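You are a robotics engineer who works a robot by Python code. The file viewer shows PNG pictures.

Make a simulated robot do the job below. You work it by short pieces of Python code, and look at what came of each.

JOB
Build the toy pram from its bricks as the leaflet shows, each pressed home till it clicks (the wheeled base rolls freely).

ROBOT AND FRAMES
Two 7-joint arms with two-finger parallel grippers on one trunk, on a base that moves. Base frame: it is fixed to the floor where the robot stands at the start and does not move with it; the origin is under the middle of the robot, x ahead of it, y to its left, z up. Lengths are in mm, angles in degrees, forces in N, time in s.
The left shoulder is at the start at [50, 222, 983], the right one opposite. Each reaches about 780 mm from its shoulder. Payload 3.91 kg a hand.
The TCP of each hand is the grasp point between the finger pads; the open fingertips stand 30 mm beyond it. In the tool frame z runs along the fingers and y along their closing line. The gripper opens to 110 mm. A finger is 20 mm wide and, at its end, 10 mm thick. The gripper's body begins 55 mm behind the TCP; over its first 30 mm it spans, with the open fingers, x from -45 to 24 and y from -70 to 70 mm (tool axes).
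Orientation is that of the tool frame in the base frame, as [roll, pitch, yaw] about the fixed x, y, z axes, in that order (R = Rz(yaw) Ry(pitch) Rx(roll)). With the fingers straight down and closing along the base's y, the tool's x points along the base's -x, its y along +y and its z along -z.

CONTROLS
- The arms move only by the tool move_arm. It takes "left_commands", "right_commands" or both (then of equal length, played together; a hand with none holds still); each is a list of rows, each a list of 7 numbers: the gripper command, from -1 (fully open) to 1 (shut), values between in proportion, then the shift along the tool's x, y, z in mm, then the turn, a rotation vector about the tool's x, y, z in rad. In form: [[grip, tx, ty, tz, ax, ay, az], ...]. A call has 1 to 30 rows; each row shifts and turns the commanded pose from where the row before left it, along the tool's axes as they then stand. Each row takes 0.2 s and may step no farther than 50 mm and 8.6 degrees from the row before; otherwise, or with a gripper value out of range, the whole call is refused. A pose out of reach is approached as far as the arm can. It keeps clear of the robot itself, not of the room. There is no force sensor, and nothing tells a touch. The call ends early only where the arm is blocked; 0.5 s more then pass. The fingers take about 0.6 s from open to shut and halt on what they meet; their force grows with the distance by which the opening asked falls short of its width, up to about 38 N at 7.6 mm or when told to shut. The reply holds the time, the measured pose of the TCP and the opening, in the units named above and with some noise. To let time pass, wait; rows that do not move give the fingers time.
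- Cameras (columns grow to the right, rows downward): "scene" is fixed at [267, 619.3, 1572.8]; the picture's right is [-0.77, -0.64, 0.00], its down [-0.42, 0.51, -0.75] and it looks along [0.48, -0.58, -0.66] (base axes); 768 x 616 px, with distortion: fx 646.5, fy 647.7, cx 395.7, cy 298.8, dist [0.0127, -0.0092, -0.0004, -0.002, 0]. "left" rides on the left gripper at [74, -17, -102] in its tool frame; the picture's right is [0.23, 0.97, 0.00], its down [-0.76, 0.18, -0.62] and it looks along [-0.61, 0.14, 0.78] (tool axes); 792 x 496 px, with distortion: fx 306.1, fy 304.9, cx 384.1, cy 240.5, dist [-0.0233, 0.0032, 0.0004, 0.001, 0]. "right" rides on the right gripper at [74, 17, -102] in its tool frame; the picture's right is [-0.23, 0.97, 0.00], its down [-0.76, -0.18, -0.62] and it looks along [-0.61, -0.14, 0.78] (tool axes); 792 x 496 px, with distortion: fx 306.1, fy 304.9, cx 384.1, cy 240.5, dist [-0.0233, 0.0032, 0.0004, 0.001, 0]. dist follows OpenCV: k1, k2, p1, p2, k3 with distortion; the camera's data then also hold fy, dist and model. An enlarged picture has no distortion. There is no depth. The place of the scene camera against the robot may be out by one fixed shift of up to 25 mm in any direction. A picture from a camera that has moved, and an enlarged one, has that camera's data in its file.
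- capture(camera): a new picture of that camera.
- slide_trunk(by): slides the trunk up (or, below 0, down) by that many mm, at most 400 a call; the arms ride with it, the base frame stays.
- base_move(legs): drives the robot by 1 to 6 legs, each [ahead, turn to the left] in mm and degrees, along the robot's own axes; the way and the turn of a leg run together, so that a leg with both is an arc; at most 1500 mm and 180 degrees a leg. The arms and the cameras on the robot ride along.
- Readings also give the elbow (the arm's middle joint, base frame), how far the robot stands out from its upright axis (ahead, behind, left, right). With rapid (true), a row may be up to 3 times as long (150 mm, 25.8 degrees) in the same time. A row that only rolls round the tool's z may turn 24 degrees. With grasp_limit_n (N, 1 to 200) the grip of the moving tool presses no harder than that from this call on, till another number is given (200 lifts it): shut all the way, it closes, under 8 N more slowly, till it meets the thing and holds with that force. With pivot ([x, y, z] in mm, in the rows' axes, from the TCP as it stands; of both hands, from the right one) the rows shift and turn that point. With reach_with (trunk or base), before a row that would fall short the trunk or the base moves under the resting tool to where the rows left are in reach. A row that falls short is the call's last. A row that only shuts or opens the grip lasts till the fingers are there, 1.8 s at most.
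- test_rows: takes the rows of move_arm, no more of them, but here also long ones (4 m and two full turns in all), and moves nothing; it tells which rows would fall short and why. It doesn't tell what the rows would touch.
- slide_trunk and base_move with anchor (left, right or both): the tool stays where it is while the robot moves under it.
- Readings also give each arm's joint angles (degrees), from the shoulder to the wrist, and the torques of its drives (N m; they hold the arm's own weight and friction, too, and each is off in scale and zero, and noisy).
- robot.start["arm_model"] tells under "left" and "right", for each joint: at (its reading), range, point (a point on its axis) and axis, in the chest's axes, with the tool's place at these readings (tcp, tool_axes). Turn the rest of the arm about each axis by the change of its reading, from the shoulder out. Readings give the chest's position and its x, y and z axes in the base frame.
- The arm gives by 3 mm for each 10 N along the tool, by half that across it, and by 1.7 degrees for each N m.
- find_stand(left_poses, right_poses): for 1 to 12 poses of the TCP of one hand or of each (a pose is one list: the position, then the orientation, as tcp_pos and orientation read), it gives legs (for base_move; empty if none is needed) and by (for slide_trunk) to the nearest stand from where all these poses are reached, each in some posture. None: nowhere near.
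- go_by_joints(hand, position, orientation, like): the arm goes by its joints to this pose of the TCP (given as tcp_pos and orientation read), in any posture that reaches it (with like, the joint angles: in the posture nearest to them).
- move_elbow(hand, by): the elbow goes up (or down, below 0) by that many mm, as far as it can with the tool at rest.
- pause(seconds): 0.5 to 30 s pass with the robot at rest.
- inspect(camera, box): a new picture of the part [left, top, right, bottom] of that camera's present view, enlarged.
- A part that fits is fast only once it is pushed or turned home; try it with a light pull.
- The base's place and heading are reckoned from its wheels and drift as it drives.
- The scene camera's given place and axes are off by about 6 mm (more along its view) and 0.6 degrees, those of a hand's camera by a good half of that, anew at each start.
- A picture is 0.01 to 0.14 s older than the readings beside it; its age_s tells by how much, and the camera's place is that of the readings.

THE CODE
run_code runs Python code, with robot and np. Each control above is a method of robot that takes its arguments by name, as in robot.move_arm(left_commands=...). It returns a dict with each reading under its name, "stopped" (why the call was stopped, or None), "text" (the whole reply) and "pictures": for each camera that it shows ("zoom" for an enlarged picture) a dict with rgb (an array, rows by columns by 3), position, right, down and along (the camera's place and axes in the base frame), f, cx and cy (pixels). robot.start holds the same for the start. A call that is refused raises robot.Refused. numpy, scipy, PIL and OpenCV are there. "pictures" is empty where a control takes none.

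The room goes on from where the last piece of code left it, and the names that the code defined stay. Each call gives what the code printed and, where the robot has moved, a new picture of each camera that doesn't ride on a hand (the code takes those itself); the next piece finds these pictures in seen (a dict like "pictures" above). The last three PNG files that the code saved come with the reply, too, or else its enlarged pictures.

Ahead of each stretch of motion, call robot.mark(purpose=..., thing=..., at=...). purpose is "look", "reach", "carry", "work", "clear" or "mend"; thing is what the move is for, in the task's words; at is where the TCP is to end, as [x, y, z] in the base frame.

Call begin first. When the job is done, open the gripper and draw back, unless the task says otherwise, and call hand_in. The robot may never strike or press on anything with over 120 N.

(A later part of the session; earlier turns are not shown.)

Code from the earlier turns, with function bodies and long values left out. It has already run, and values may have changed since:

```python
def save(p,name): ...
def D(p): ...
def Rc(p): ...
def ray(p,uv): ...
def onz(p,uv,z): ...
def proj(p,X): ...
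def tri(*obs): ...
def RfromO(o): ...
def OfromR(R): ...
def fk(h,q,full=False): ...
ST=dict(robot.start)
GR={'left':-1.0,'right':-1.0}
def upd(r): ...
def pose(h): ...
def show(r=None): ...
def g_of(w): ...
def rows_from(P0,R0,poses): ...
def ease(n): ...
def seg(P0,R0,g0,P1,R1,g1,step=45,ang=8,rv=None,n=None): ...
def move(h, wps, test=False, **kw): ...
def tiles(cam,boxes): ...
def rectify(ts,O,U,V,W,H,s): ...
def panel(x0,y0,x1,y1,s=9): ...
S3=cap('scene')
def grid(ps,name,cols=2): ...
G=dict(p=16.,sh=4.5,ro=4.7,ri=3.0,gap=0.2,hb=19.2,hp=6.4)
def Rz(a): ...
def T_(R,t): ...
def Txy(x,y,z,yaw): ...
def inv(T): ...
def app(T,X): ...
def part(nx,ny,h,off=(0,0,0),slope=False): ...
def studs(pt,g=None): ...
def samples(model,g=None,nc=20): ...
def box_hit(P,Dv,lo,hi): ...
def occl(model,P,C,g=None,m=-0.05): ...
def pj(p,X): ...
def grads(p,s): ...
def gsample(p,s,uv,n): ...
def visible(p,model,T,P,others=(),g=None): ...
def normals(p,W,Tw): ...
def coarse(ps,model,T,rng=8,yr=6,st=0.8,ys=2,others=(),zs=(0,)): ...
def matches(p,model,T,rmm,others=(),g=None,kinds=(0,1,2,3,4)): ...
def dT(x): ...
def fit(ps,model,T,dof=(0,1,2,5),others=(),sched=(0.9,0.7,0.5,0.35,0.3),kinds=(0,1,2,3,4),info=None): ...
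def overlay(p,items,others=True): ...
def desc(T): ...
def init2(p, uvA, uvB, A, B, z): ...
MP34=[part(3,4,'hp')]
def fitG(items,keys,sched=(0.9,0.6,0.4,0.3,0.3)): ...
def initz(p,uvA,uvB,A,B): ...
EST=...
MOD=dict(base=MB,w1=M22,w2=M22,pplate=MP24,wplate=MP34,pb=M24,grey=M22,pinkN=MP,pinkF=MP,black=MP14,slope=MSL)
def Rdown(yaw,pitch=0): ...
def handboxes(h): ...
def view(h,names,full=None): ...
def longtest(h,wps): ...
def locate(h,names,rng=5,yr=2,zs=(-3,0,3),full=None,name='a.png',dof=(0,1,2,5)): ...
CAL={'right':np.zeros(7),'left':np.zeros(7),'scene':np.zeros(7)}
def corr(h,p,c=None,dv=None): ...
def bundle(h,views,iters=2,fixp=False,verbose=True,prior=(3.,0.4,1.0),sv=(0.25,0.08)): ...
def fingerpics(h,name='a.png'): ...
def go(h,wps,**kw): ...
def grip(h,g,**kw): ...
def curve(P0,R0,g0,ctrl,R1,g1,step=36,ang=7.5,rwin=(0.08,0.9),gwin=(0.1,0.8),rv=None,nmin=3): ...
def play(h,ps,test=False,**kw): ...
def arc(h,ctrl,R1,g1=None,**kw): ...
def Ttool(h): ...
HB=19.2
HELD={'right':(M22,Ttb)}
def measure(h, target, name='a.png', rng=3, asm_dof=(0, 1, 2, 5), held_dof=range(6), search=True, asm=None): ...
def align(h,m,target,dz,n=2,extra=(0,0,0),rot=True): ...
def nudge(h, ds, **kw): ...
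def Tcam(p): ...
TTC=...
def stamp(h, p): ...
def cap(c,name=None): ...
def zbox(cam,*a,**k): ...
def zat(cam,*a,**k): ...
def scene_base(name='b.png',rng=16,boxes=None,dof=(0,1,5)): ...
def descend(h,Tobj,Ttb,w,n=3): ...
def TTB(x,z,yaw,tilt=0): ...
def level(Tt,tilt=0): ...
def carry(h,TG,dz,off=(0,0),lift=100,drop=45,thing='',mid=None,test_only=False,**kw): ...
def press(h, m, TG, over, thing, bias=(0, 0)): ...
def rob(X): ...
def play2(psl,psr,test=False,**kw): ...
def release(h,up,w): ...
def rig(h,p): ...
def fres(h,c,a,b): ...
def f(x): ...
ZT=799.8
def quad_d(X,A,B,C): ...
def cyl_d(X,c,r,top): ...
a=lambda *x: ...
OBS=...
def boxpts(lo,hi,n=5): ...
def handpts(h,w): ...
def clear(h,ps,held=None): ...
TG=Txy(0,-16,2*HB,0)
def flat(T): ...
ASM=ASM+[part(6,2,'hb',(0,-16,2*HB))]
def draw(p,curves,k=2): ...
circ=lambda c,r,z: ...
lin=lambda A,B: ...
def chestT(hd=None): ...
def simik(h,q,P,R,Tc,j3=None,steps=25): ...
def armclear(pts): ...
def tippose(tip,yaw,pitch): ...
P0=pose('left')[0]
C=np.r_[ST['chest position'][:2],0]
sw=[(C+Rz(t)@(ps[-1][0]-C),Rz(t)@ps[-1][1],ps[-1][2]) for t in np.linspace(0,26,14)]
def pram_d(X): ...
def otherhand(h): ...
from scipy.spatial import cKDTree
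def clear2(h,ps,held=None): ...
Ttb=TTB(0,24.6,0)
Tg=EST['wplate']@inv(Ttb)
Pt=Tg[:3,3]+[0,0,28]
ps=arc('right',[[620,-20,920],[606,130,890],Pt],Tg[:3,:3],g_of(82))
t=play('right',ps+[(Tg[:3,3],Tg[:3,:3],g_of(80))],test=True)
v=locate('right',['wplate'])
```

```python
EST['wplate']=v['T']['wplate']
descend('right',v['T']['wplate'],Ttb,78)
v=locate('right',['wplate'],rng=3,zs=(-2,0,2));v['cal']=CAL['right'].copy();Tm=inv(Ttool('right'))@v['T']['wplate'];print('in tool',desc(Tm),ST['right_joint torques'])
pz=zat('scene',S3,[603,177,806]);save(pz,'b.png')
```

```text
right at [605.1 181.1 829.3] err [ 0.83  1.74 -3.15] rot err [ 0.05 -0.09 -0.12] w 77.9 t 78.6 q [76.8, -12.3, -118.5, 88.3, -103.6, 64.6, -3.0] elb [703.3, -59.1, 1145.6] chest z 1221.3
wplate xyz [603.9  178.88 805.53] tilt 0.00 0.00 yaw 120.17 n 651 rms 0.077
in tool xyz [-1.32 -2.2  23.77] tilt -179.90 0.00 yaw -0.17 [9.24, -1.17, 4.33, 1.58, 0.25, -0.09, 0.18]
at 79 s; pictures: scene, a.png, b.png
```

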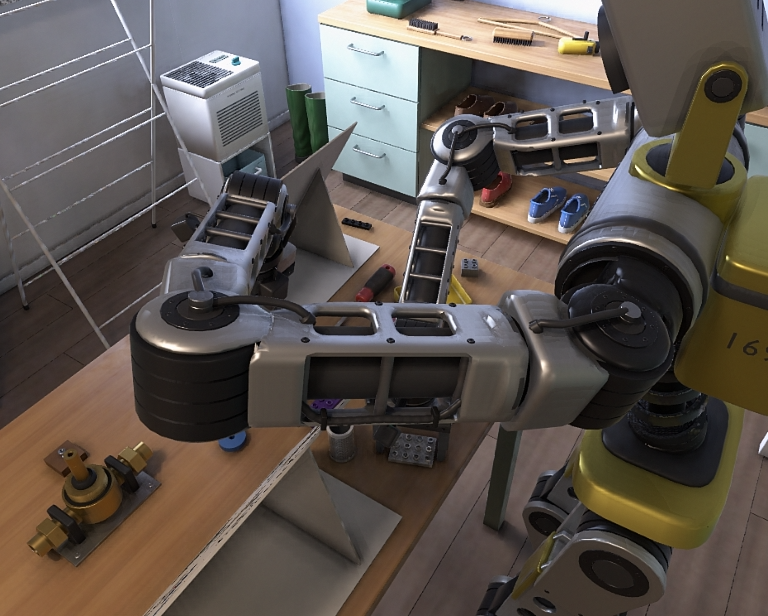

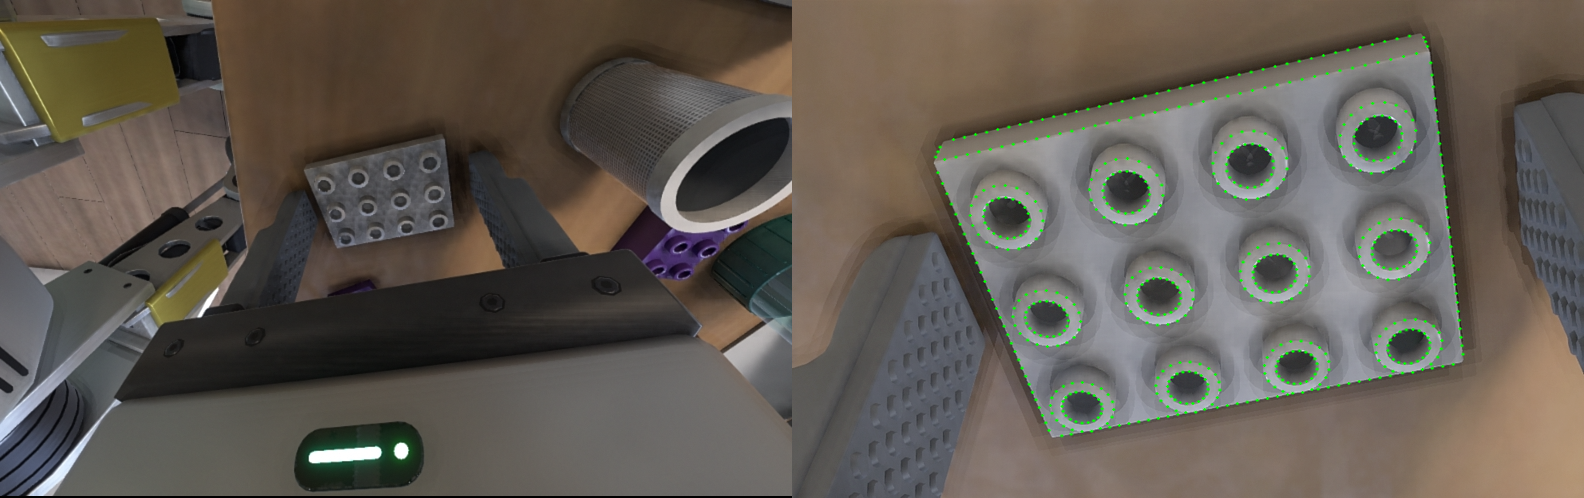

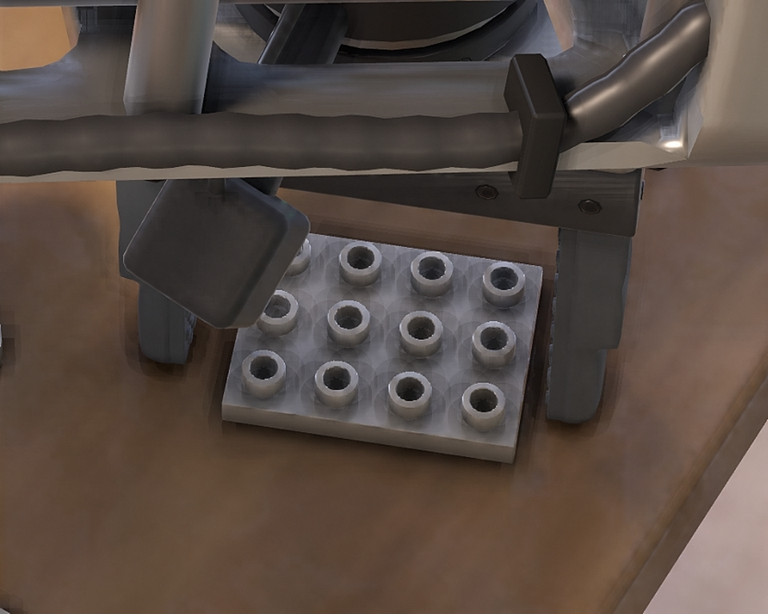

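```python
robot.mark(purpose='reach',thing='white 3x4 plate',at=[605.,181.,830.])
grip('right',1.0);Tm[1,3]=0;HELD['right']=(MP34,Tm)
HP=6.2
TG=Txy(-8,0,2*HB+HP,0)
kw=dict(lift=70,drop=60,mid=[a(620,60,950)],rwin=(0.2,0.85))
ps=carry('right',TG,15,test_only=True,**kw);clear2('right',ps[:-2],HELD['right']+(64,))
```

```text
right grip 62.8 [605.1, 181.4, 829.3] None
[[ 605.67  178.04  848.62 -180.      0.    120.  ]
 [ 610.65  160.28  879.1   180.      0.    119.82]
 [ 621.28  136.45  903.56  179.98    0.    115.22]
 [ 637.71  111.55  923.3   179.96    0.    110.63]
 [ 660.11   88.12  938.4   179.94    0.    106.03]
 [ 688.43   68.26  947.28  179.92    0.    101.44]
 [ 720.91   54.52  944.31  179.9     0.     97.45]
 [ 737.62   50.83  927.09  179.9     0.     97.45]
 [ 739.25   50.64  916.51  179.9     0.     97.45]]
('every row is in reach', 9)
clearance {'st2': 18, 'brown': 88, 'cup': 27, 'pram': 29}
to other hand 44
at 79 s; pictures: scene
```

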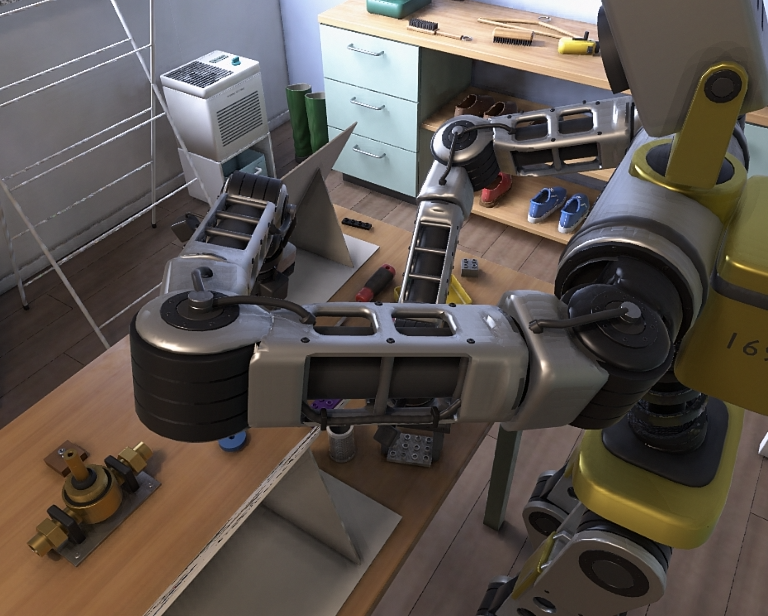

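```python
kw=dict(lift=45,drop=70,mid=[a(610,30,935)],rwin=(0.2,0.85))
ps=carry('right',TG,15,test_only=True,**kw);clear2('right',ps[:-2],HELD['right']+(64,))
carry('right',TG,15,thing='white 3x4 plate',**kw)
m=measure('right',TG,rng=6)
```

```text
[[ 605.76  174.16  847.31 -180.      0.    120.  ]
 [ 610.9   149.44  872.68  180.      0.    119.82]
 [ 621.08  122.78  894.4   179.98    0.    115.22]
 [ 636.76   97.36  914.22  179.96    0.    110.63]
 [ 658.67   75.16  931.81  179.94    0.    106.03]
 [ 687.46   58.47  944.81  179.92    0.    101.44]
 [ 721.73   50.4   945.09  179.9     0.     97.45]
 [ 737.91   50.48  927.17  179.9     0.     97.45]
 [ 739.25   50.64  916.51  179.9     0.     97.45]]
('every row is in reach', 9)
clearance {'st2': 28, 'cup': 29, 'pram': 21}
to other hand 48
right at [741.2  50.2 916.9] err [ 1.95 -0.44  0.39] rot err [-0.02 -0.61  0.05] w 62.8 t 81.7 q [90.6, 19.3, -113.2, 103.7, -95.9, 67.5, -1.9] elb [741.9, -217.4, 1217.7] chest z 1223.5
held in tool xyz [-1.26  0.2  22.99] tilt -179.83 -0.01 yaw -0.25 n 614 rms 0.076
base xyz [740.97  56.93 832.74] tilt 0.00 0.00 yaw 97.99 n 680 rms 0.137
held vs target xyz [-0.01  0.24 16.57] tilt -0.53 0.11 yaw -0.24
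at 82 s; pictures: scene, a.png
```

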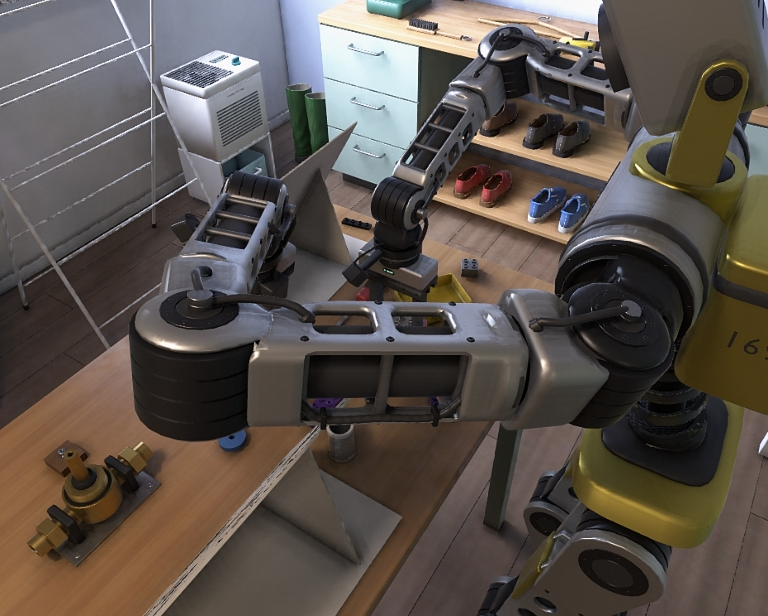

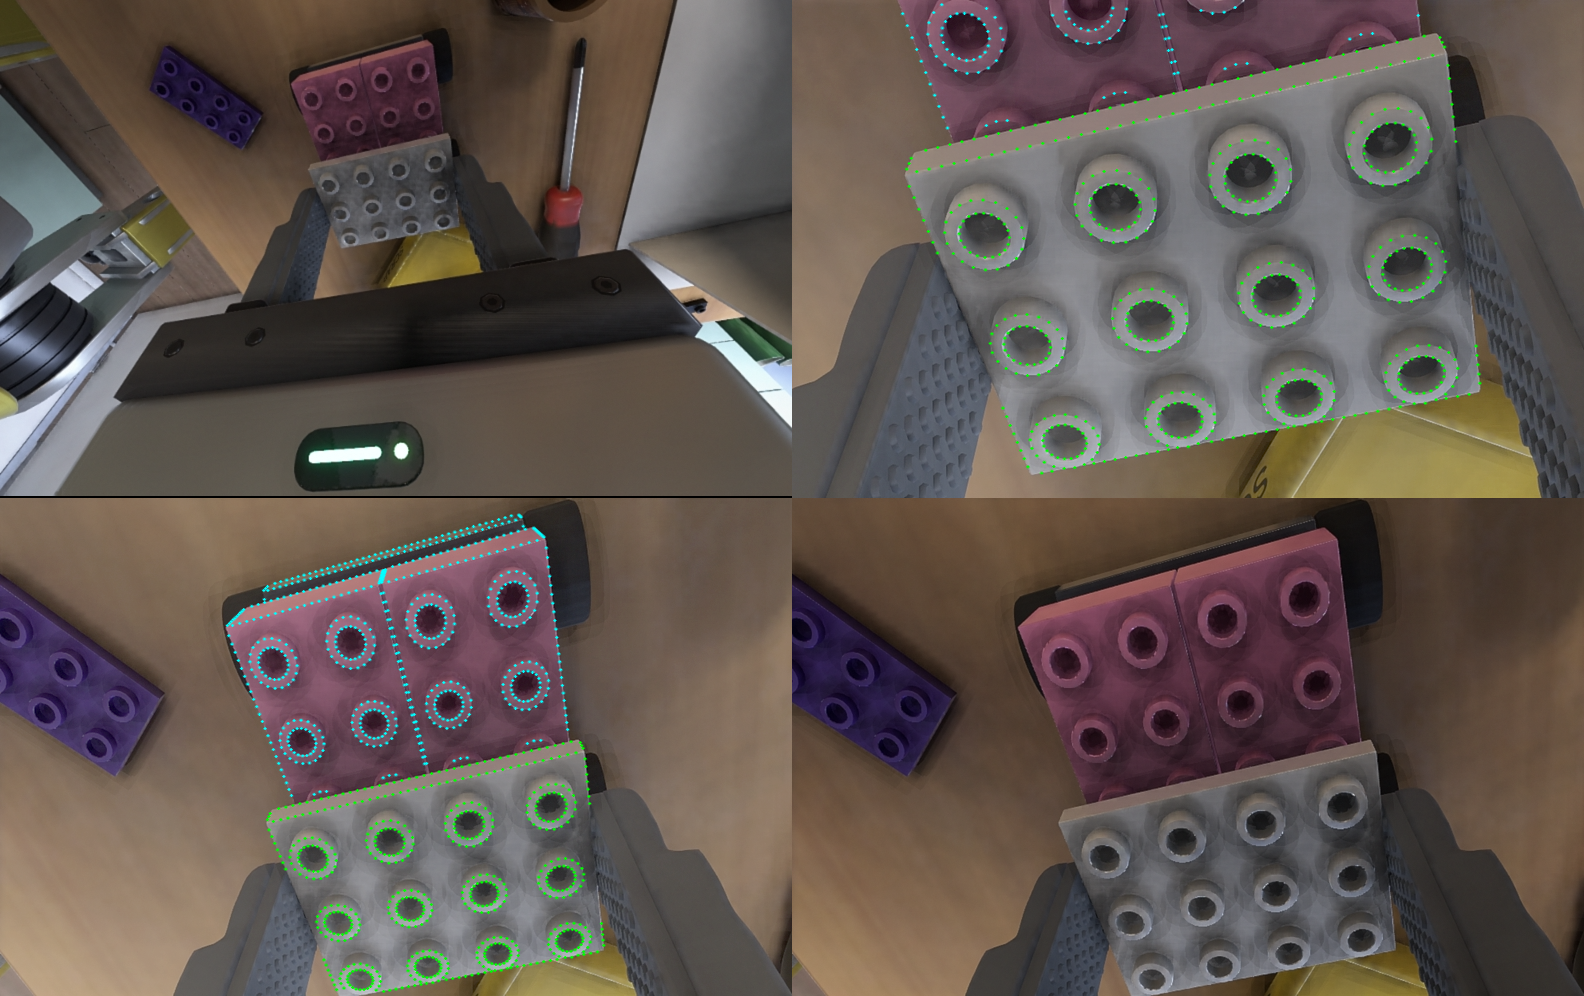

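```python
align('right',m,TG,7)
m=measure('right',TG)
if np.abs(m['E'][:2,3]).max()<1.8:
    print(ST['right_joint torques'])
    press('right',m,TG,11,'white 3x4 plate')
    EST['base']=flat(Ttool('right')@HELD['right'][1]@inv(TG))
    m=measure('right',TG,name='b.png',rng=4)
```

```text
right at [739.7  51.5 907.5] err [-1.95  1.28  0.17] rot err [0.17 0.19 0.16] w 62.8 t 82.5 q [89.4, 18.9, -113.5, 102.3, -95.9, 66.8, -3.3] elb [742.9, -212.7, 1214.0] chest z 1223.5
held in tool xyz [-1.24  0.21 22.96] tilt -179.83 0.02 yaw -0.25 n 620 rms 0.080
base xyz [739.32  57.36 831.89] tilt 0.00 0.00 yaw 97.91 n 902 rms 0.123
held vs target xyz [0.99 0.22 8.05] tilt 0.17 -0.22 yaw 0.25
[11.42, 0.85, 4.59, 0.63, -0.02, -0.22, 0.14]
right asked [  0.35  -0.95 -19.05] went [-1.1  2.1 -4.2] at [738.6  53.6 903.3] [179.7, -0.6, 98.1] w 62.8 stopped None t 84.0 tq [2.44, 2.01, -4.22, -0.93, -0.55, -0.29, 0.14]
held in tool xyz [-1.24  0.19 22.95] tilt -179.83 -0.01 yaw -0.25 n 619 rms 0.079
base xyz [737.84  60.66 832.94] tilt 0.00 0.00 yaw 98.31 n 1044 rms 0.109
held vs target xyz [-0.09 -0.04  2.8 ] tilt -0.13 -0.59 yaw 0.04
at 84 s; pictures: scene, a.png, b.png
```

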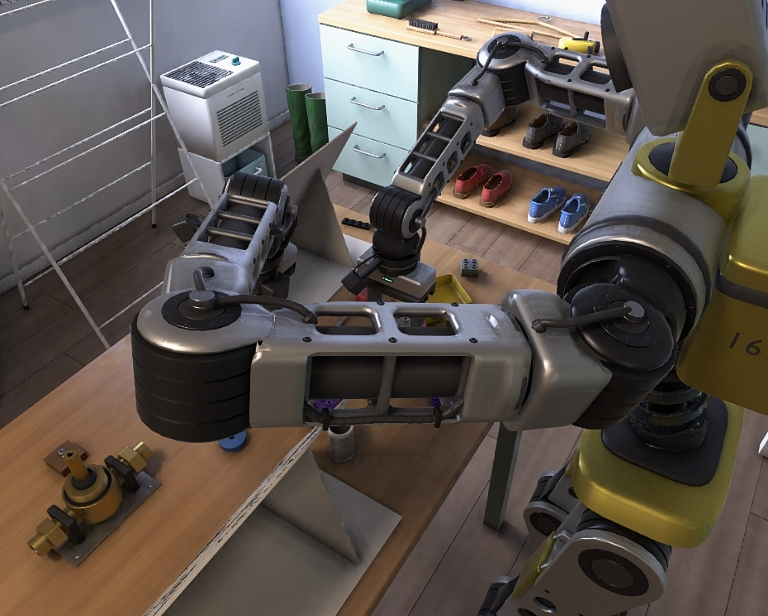

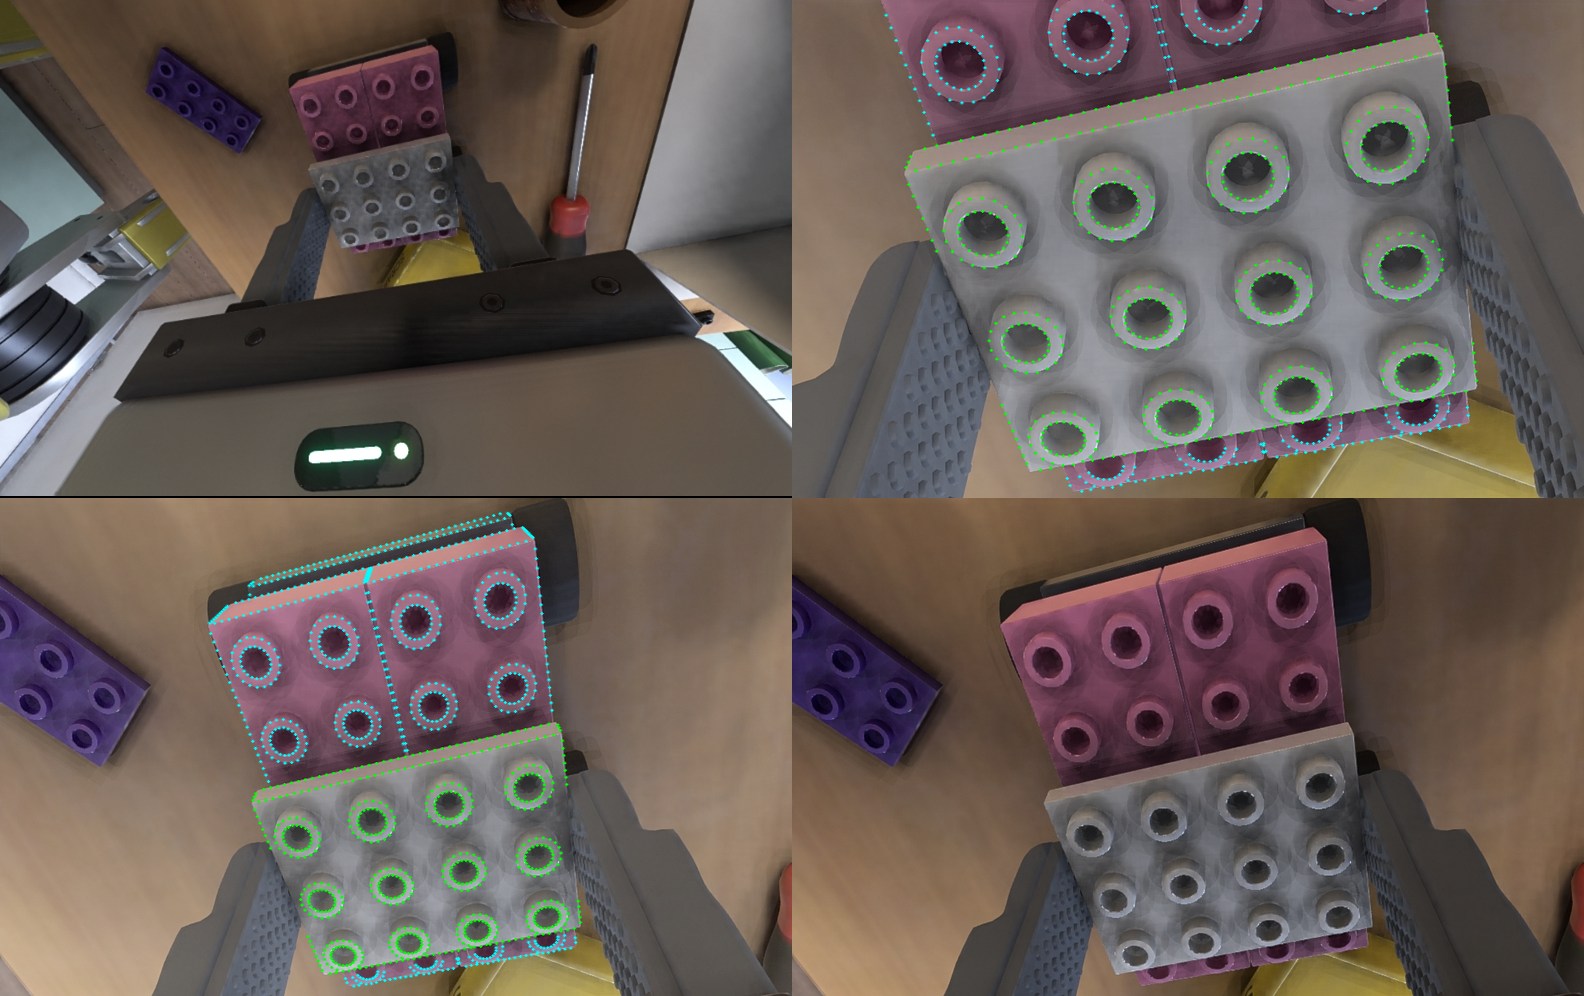

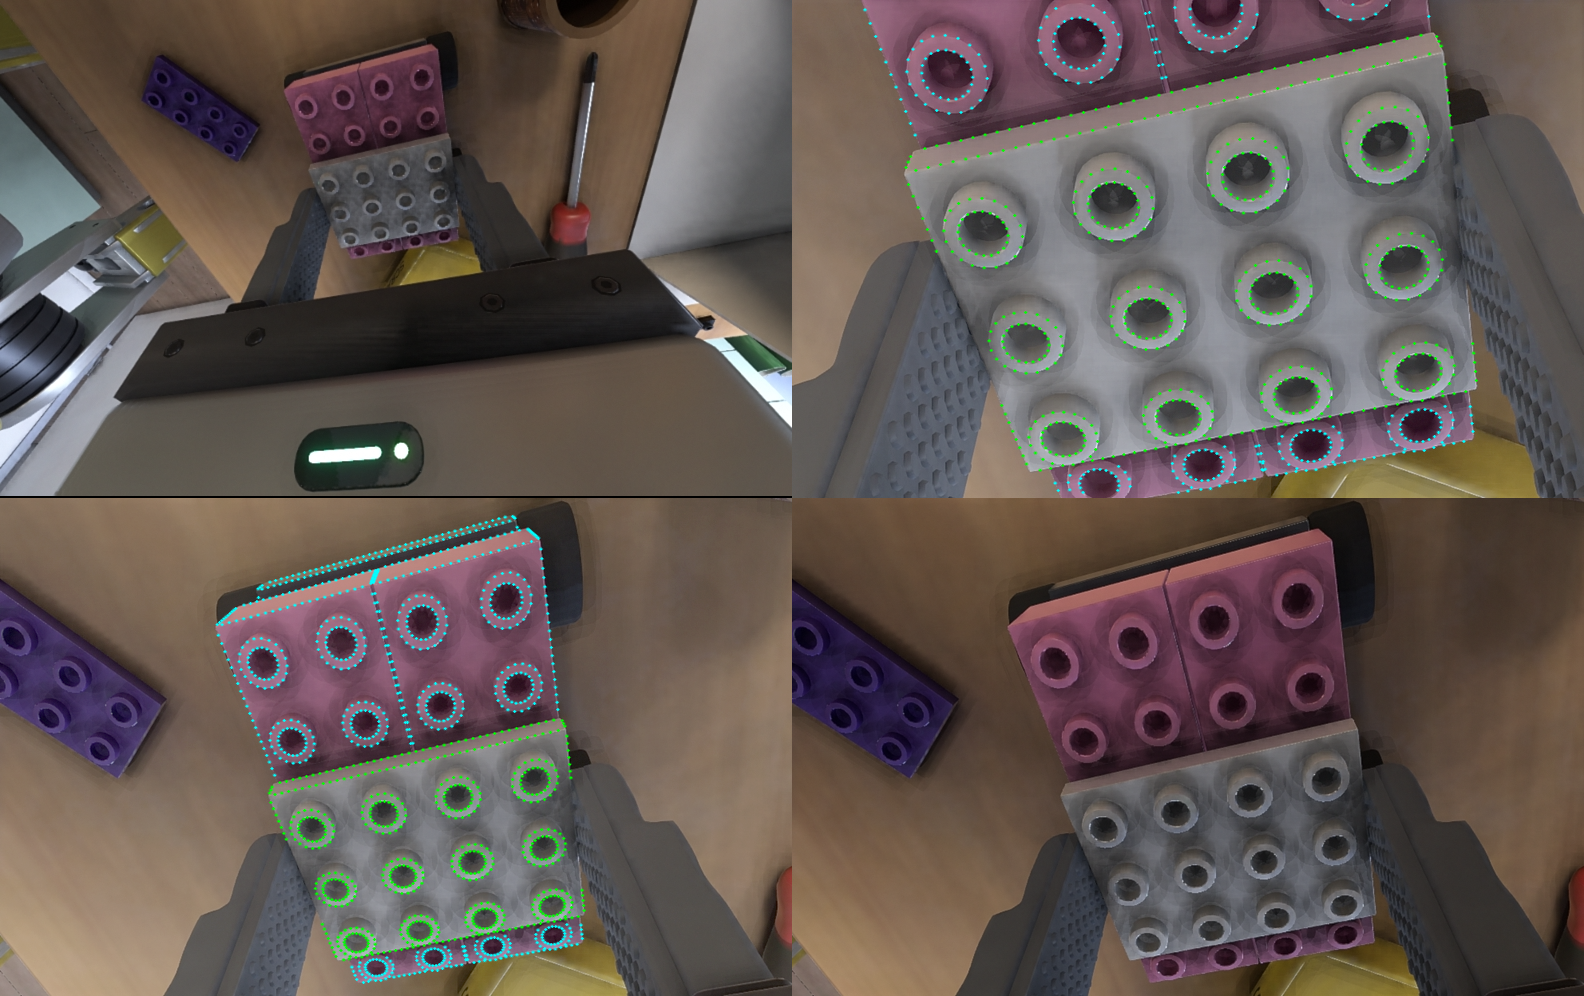

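```python
nudge('right',[[0,0,-2.2],[0,0,-2.2]])
EST['base']=flat(Ttool('right')@HELD['right'][1]@inv(TG)@Txy(0,0,-1,0))
m=measure('right',TG,name='b.png',rng=4)
```

```text
right asked [ 0.   0.  -4.4] went [ 0.7  0.5 -2.6] at [739.3  54.1 900.7] [179.7, -0.6, 98.1] w 62.8 stopped None t 84.7 tq [0.33, 0.98, -5.2, -1.07, -0.37, -0.28, 0.13]
held in tool xyz [-1.24  0.2  22.93] tilt -179.83 -0.17 yaw -0.25 n 619 rms 0.078
base xyz [738.55  61.14 832.83] tilt 0.00 0.00 yaw 98.32 n 1080 rms 0.118
held vs target xyz [-0.07 -0.03  0.33] tilt -0.14 -0.43 yaw 0.04
at 85 s; pictures: scene, b.png
```

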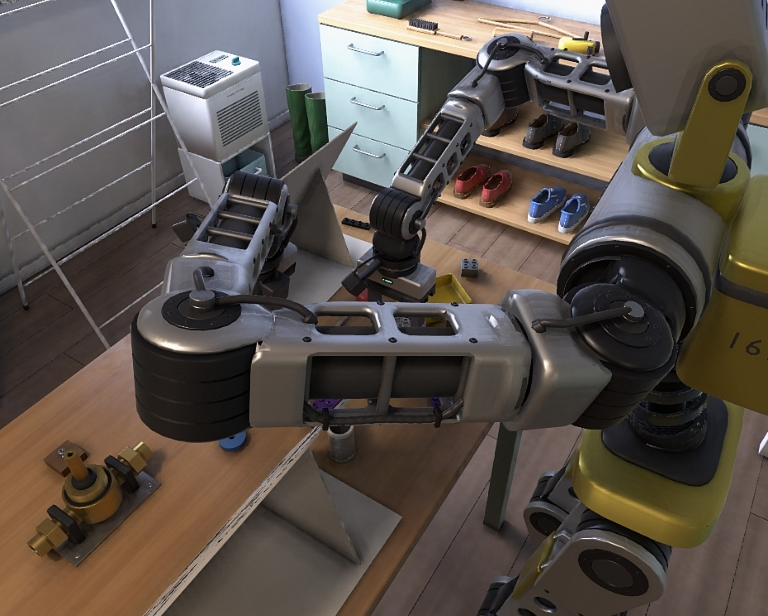

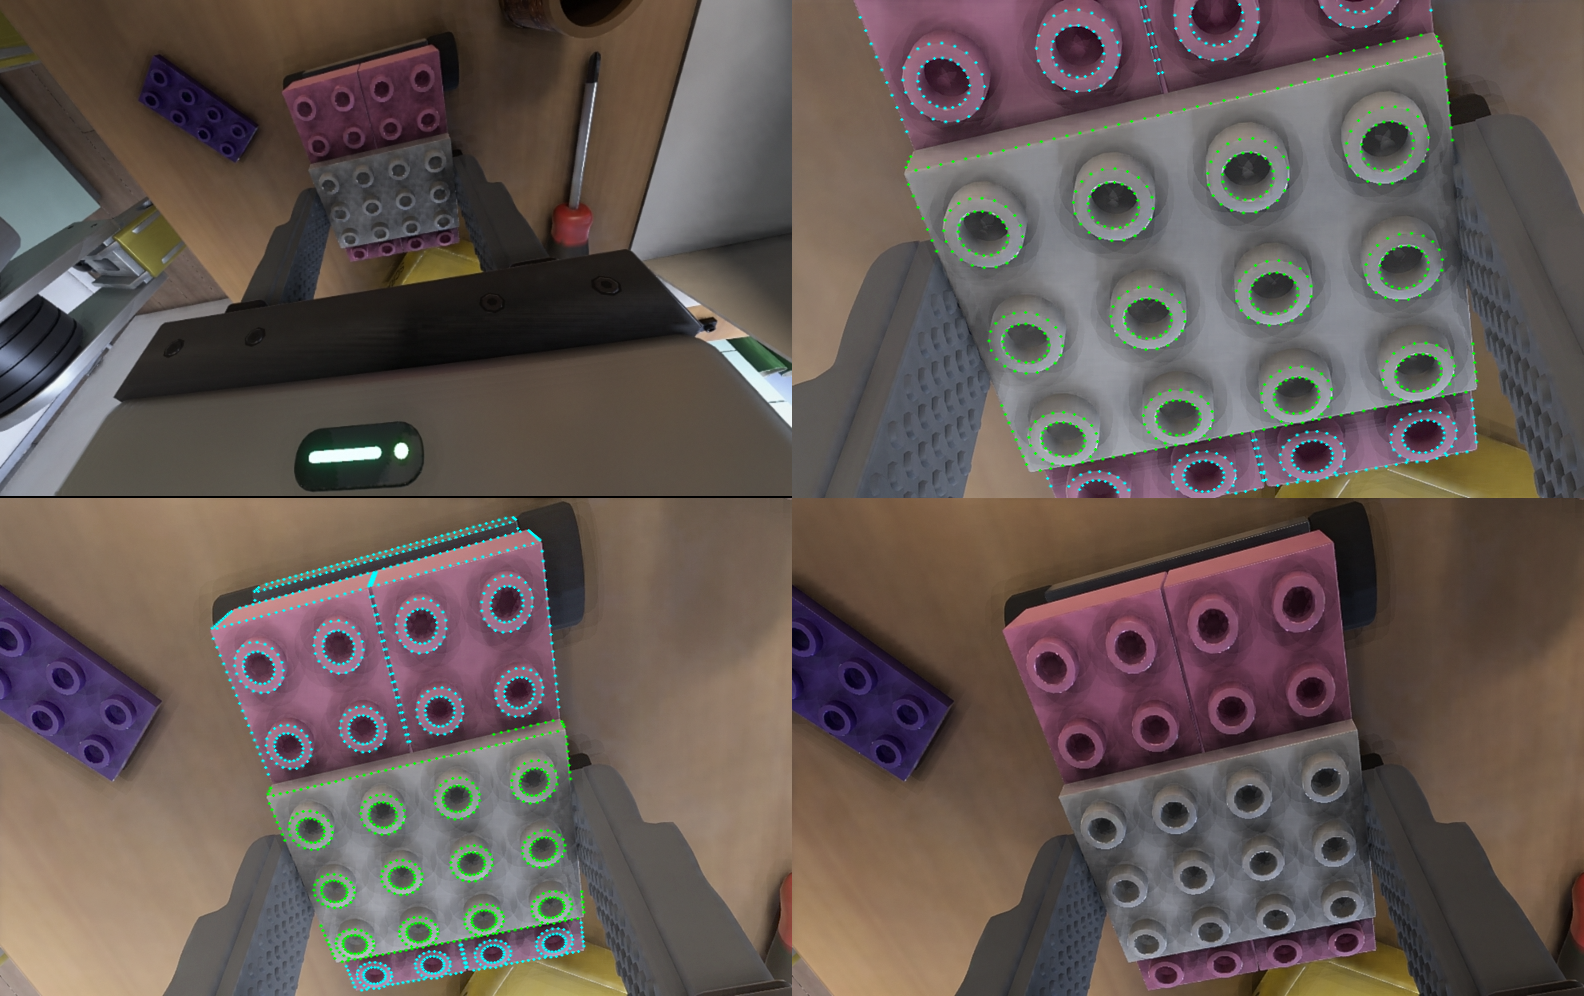

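```python
nudge('right',[[0,0,-2.5]])
EST['base']=flat(Ttool('right')@HELD['right'][1]@inv(TG))
m=measure('right',TG,name='b.png',rng=3)
```

```text
right asked [ 0.   0.  -2.5] went [ 0.1 -0.1 -0.1] at [739.4  54.  900.6] [179.7, -0.5, 98.1] w 62.8 stopped None t 85.2 tq [-1.56, 1.93, -7.14, -1.68, -0.74, -0.41, 0.11]
held in tool xyz [-1.24  0.19 22.87] tilt -179.81 -0.43 yaw -0.24 n 620 rms 0.078
base xyz [738.67  60.98 832.93] tilt 0.00 0.00 yaw 98.28 n 1071 rms 0.107
held vs target xyz [-0.05 -0.02  0.19] tilt -0.11 -0.07 yaw 0.06
at 85 s; pictures: scene, b.png
```

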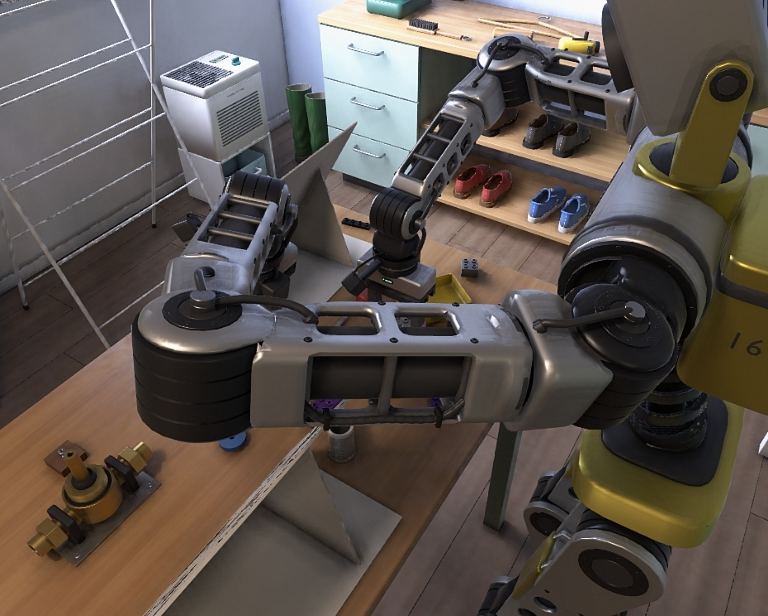

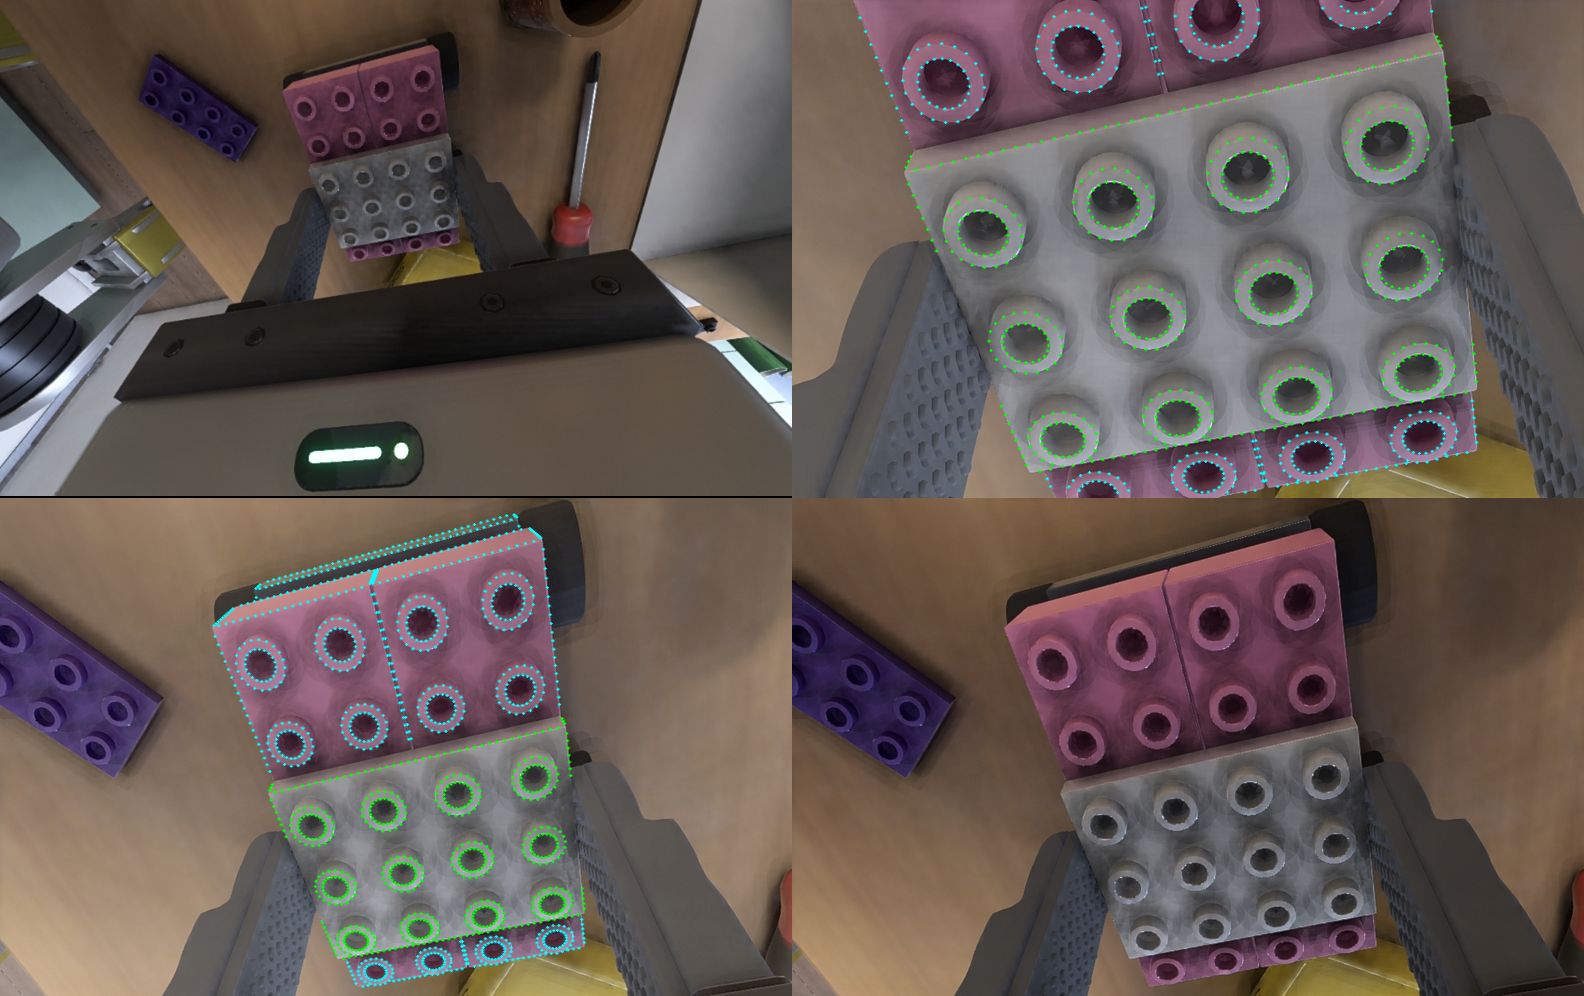

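```python
robot.mark(purpose='clear',thing='white 3x4 plate',at=[739.,52.,950.])
release('right',17.5,84)
EST['base']=flat(Ttool('right')@HELD['right'][1]@inv(TG))
m=measure('right',TG,name='b.png',rng=4)
HP=6.4;ASM=ASM+[part(3,4,'hp',(-8,0,2*HB+HP))];MOD['base']=ASM;G['hp']=6.2
def handpts(h,w):
    sy=17 if h=='right' else -17;w=w/2
    an=np.arange(16)*np.pi/8;ring=lambda r,z:np.c_[r*np.cos(an),r*np.sin(an),np.full(16,z)]
    cam=app(TTC[h],boxpts((-18,-17,-27),(18,17,1),4))
    return np.vstack([boxpts((-10,w,8),(10,w+11,30),3),boxpts((-10,-w-11,8),(10,-w,30),3),boxpts((-11,w,-55),(11,w+19,8),4),boxpts((-11,-w-19,-55),(11,-w,8),4),boxpts((-45,-71,-105),(25,71,-55),9),
       cam,boxpts((30,sy-10,-135),(90,sy+10,-115),4)]+[ring(44,z) for z in(-110,-122,-135,-148,-160)]+[ring(56,z) for z in(-175,-190,-205,-220)])
TtbP=TTB(-4.5,30-12.5,0,tilt=-14);TGP=Txy(32,0,3*HB,180)
TL=EST['base']@TGP@inv(TtbP);print('left hold',desc(TL));XL=app(TL,handpts('left',64));tr=cKDTree(XL)
for t in(20,24,28,32):
    for dz in(0,16):
        Tr=EST['base']@Txy(-48,0,3*HB+dz,-90)@inv(TTB(10,20.3,-90,tilt=t));print(t,dz,desc(Tr),'grey: gap',tr.query(app(Tr,handpts('right',32)))[0].min().round(0),end=' ')
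        Tr=EST['base']@Txy(-56,0,3*HB+HP+dz,180)@inv(TTB(3,28,0,tilt=t));print('black: gap',tr.query(app(Tr,handpts('right',64)))[0].min().round(0))
vL=locate('left',['pb']);vL['cal']=CAL['left'].copy();EST['pb']=vL['T']['pb']
for dy in(0,6):
    Tg=EST['pb']@Txy(0,-dy,0,0)@inv(TtbP);print(desc(Tg));clear('left',[(Tg[:3,3]+[0,0,z],Tg[:3,:3],g_of(80+2*dy)) for z in(0,15,30,60,100)])
```

```text
right released [738.8, 49.5, 898.8] 83.7 None
held in tool xyz [-0.61  0.84 21.19] tilt 179.78 -0.24 yaw -0.23 n 652 rms 0.067
base xyz [738.48  57.08 832.82] tilt 0.00 0.00 yaw 98.27 n 1077 rms 0.104
held vs target xyz [-0.05 -0.03  0.19] tilt -0.12 -0.06 yaw 0.06
left hold xyz [733.48  91.48 907.02] tilt 180.00 -14.00 yaw -81.73
20 0 xyz [745.42   9.32 908.91] tilt -180.00 20.00 yaw -81.73 grey: gap 8.0 black: gap 17.0
20 16 xyz [745.42   9.32 924.91] tilt -180.00 20.00 yaw -81.73 grey: gap 3.0 black: gap 12.0
24 0 xyz [745.7    7.4  908.12] tilt 180.00 24.00 yaw -81.73 grey: gap 17.0 black: gap 25.0
24 16 xyz [745.7    7.4  924.12] tilt 180.00 24.00 yaw -81.73 grey: gap 11.0 black: gap 19.0
28 0 xyz [745.97   5.54 907.2 ] tilt 180.00 28.00 yaw -81.73 grey: gap 25.0 black: gap 32.0
28 16 xyz [745.97   5.54 923.2 ] tilt 180.00 28.00 yaw -81.73 grey: gap 18.0 black: gap 24.0
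32 0 xyz [746.23   3.74 906.16] tilt 180.00 32.00 yaw -81.73 grey: gap 33.0 black: gap 38.0
32 16 xyz [746.23   3.74 922.16] tilt 180.00 32.00 yaw -81.73 grey: gap 25.0 black: gap 31.0
pb xyz [753.77 211.49 819.57] tilt 0.00 0.00 yaw 7.51 n 528 rms 0.061
xyz [751.03 211.13 836.18] tilt 180.00 -14.00 yaw 7.51
clearance {'st2': 11, 'dome': 29, 'brown': 32, 'cup': 18, 'pram': 32}
xyz [751.82 205.18 836.18] tilt 180.00 -14.00 yaw 7.51
clearance {'st2': 17, 'dome': 28, 'brown': 26, 'cup': 18, 'pram': 26}
at 86 s; pictures: scene, b.png, a.png
```

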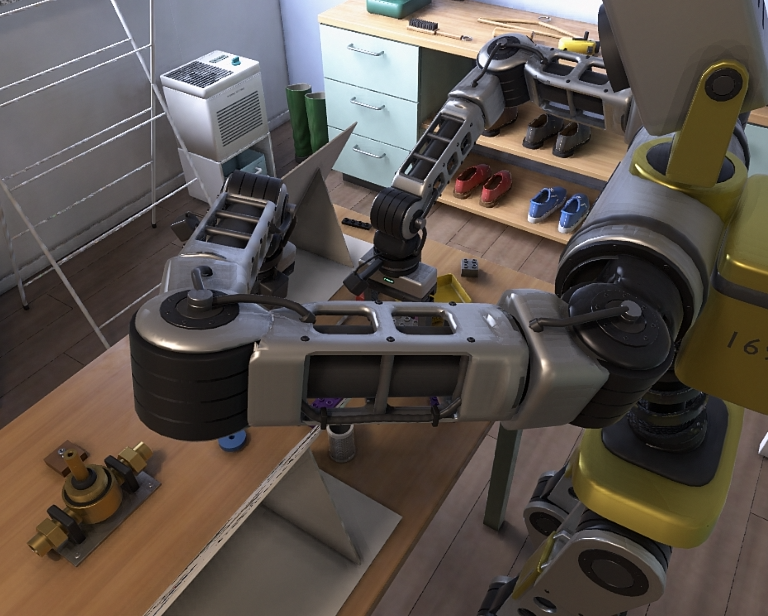

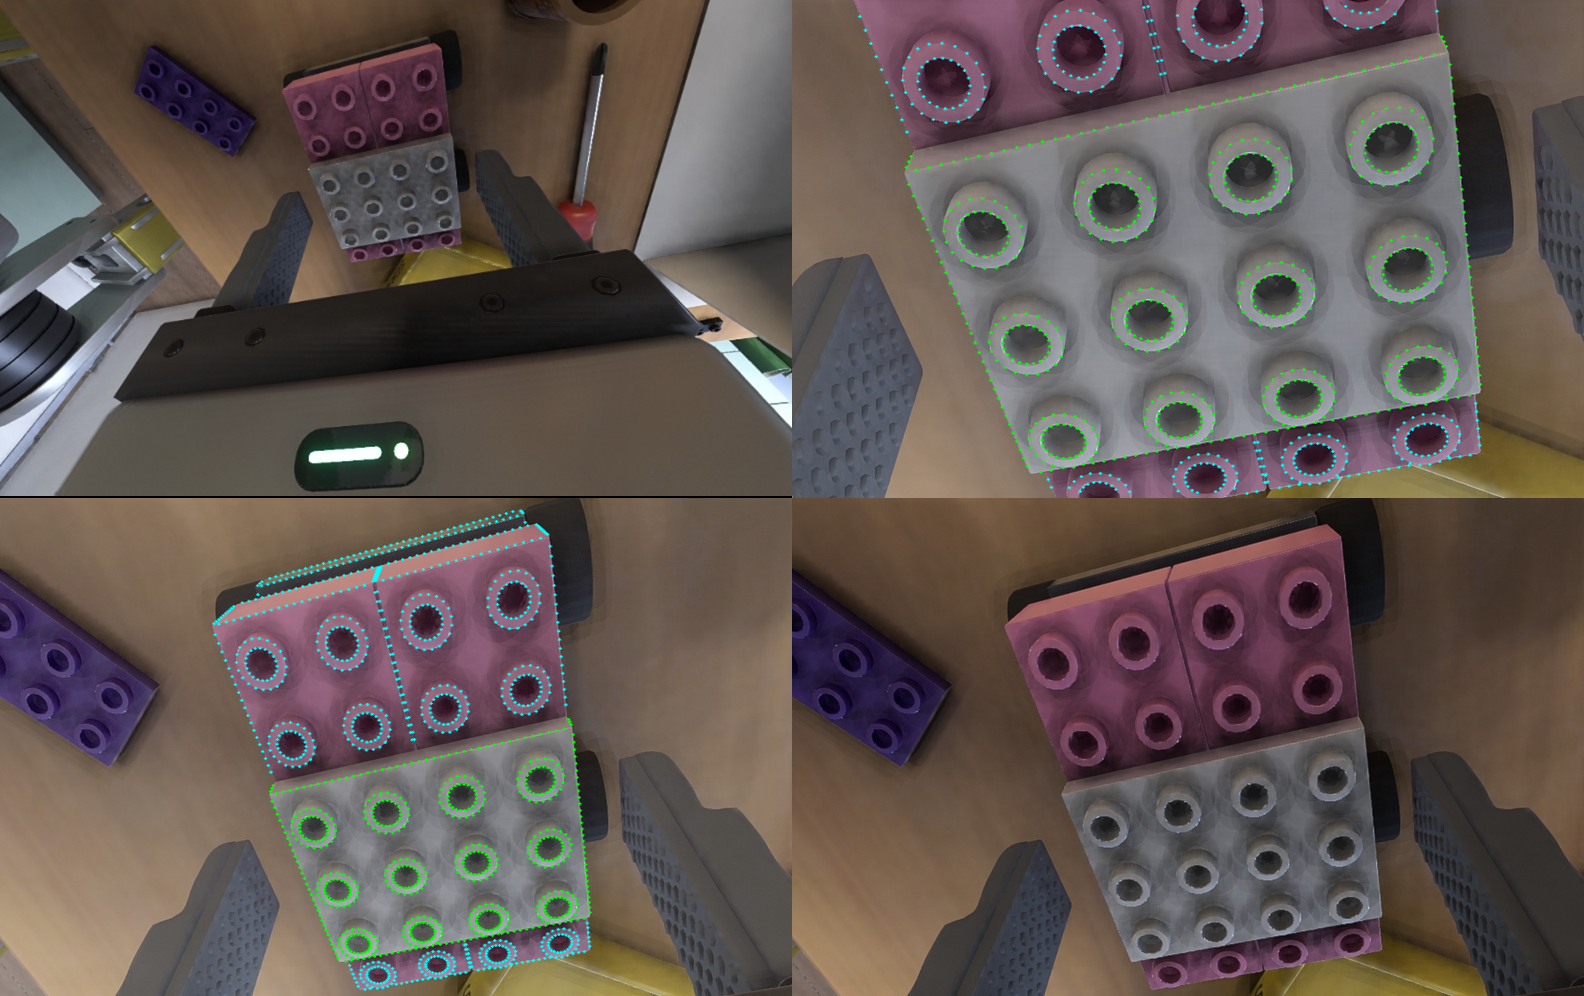

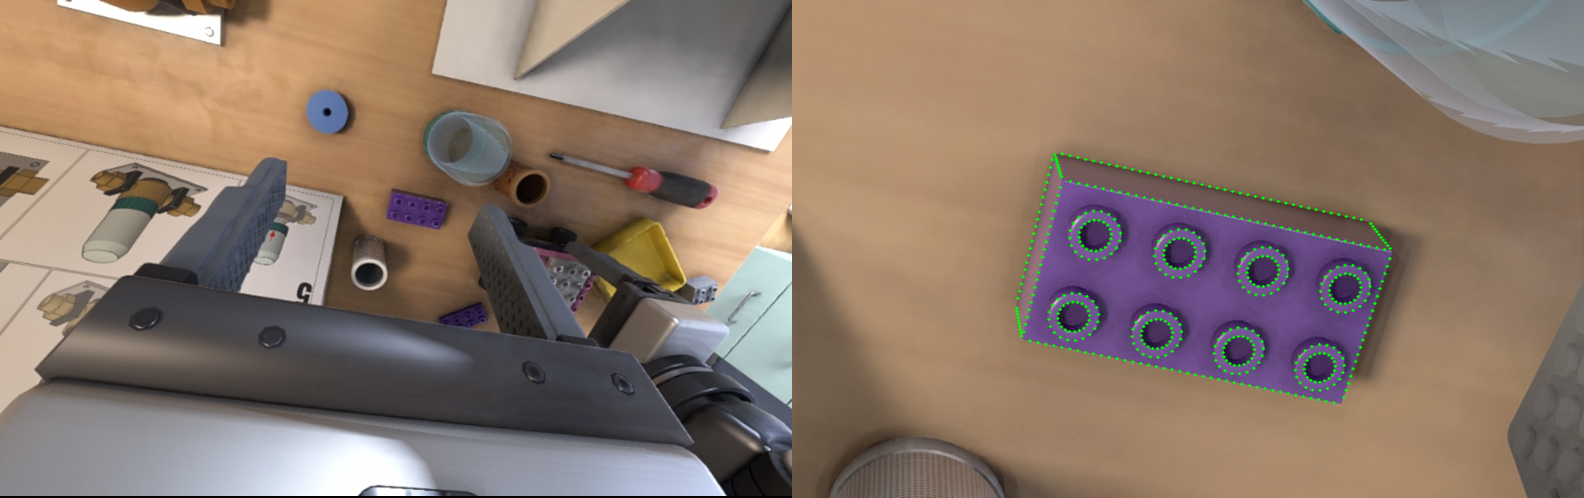

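```python
def curve2(h,ctrl,yaw0,yaw1,p0,p1,g1,rwin=(0.12,0.92),pwin=(0.3,0.95),gwin=(0.2,0.8),step=36,ang=7.8):
    # yaw and pitch run separately
    from math import comb
    P0,R0=pose(h);g0=GR[h];C=np.array([P0]+[np.array(c,float) for c in ctrl]);m=len(C)-1;t=np.linspace(0,1,400)
    B=sum(comb(m,i)*(t**i*(1-t)**(m-i))[:,None]*C[i] for i in range(m+1));s=np.r_[0,np.cumsum(np.linalg.norm(np.diff(B,axis=0),axis=1))];s/=s[-1]
    win=lambda w:np.clip((s-w[0])/(w[1]-w[0]),0,1)
    Y=yaw0+(yaw1-yaw0)*win(rwin);Pi=p0+(p1-p0)*win(pwin);Gg=g0+(g1-g0)*win(gwin)
    cost=np.r_[0,np.cumsum(np.maximum(np.linalg.norm(np.diff(B,axis=0),axis=1)/step,np.hypot(np.diff(Y),np.diff(Pi))/ang))]
    n=int(np.ceil(cost[-1]+1.45));w=np.ones(n);w[0]=0.55;w[-1]=0.3;w[-2]=0.7
    return [(np.array([np.interp(c,cost,B[:,k]) for k in range(3)]),Rdown(np.interp(c,cost,Y),np.interp(c,cost,Pi)),np.interp(c,cost,Gg)) for c in np.cumsum(w)/w.sum()*cost[-1]]
def yp(h):
    R=pose(h)[1];return np.degrees(np.arctan2(R[0,1],-R[1,1])),OfromR(R)[1]
EST['grey']=Txy(779,-213,ZT+19.2,36.2)
TtbG=TTB(10,20.3,-90,tilt=32);TgR=EST['grey']@inv(TtbG);print(desc(TgR))
y0,p0=yp('right');print(y0,p0);P0=pose('right')[0];Pt=TgR[:3,3]+[0,0,34]
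psr=curve2('right',[P0+[0,0,90],[760,-130,990],Pt+[0,0,60],Pt],y0,-53.8,p0,32,g_of(54))
TgL=EST['pb']@Txy(0,-6,0,0)@inv(TtbP);PtL=TgL[:3,3]+[0,0,32]
psl=arc('left',[[770,215,960],PtL],TgL[:3,:3],g_of(94),step=24)
Pl,Rl=pose('left');psl=[(Pl,Rl,GR['left'])]*(len(psr)-len(psl))+psl
clear('right',psr[2:]+[(TgR[:3,3],TgR[:3,:3],g_of(50))]);clear('left',psl)
print('between hands',min(cKDTree(handpts('left',94)@l[1].T+l[0]).query(handpts('right',84)@r[1].T+r[0])[0].min() for l,r in zip(psl,psr)))
t=play2(psl+[(TgL[:3,3],TgL[:3,:3],g_of(92))],psr+[(TgR[:3,3],TgR[:3,:3],g_of(50))],test=True);print(t)
q,e,pts=simik('left',ST['left_joint angles'],TgL[:3,3],TgL[:3,:3],chestT(),j3=-112);print(q,pts[3],armclear(pts))
```

```text
xyz [ 782.48 -217.76  834.74] tilt 180.00 32.00 yaw -53.80
98.10052359691478 -0.30000000000000676
clearance {'tray': 17, 'pram': 37}
clearance {'st1': 87, 'st2': 19, 'dome': 22, 'brown': 24, 'cup': 37, 'pram': 30}
between hands 65.8578189437382
('every row is in reach', 25)
[  75.8    31.35 -112.57  102.69 -125.68   61.88   83.18] [ 595.3   431.38 1151.25] {'st1': 175, 'st2': 17}
at 86 s; pictures: scene
```

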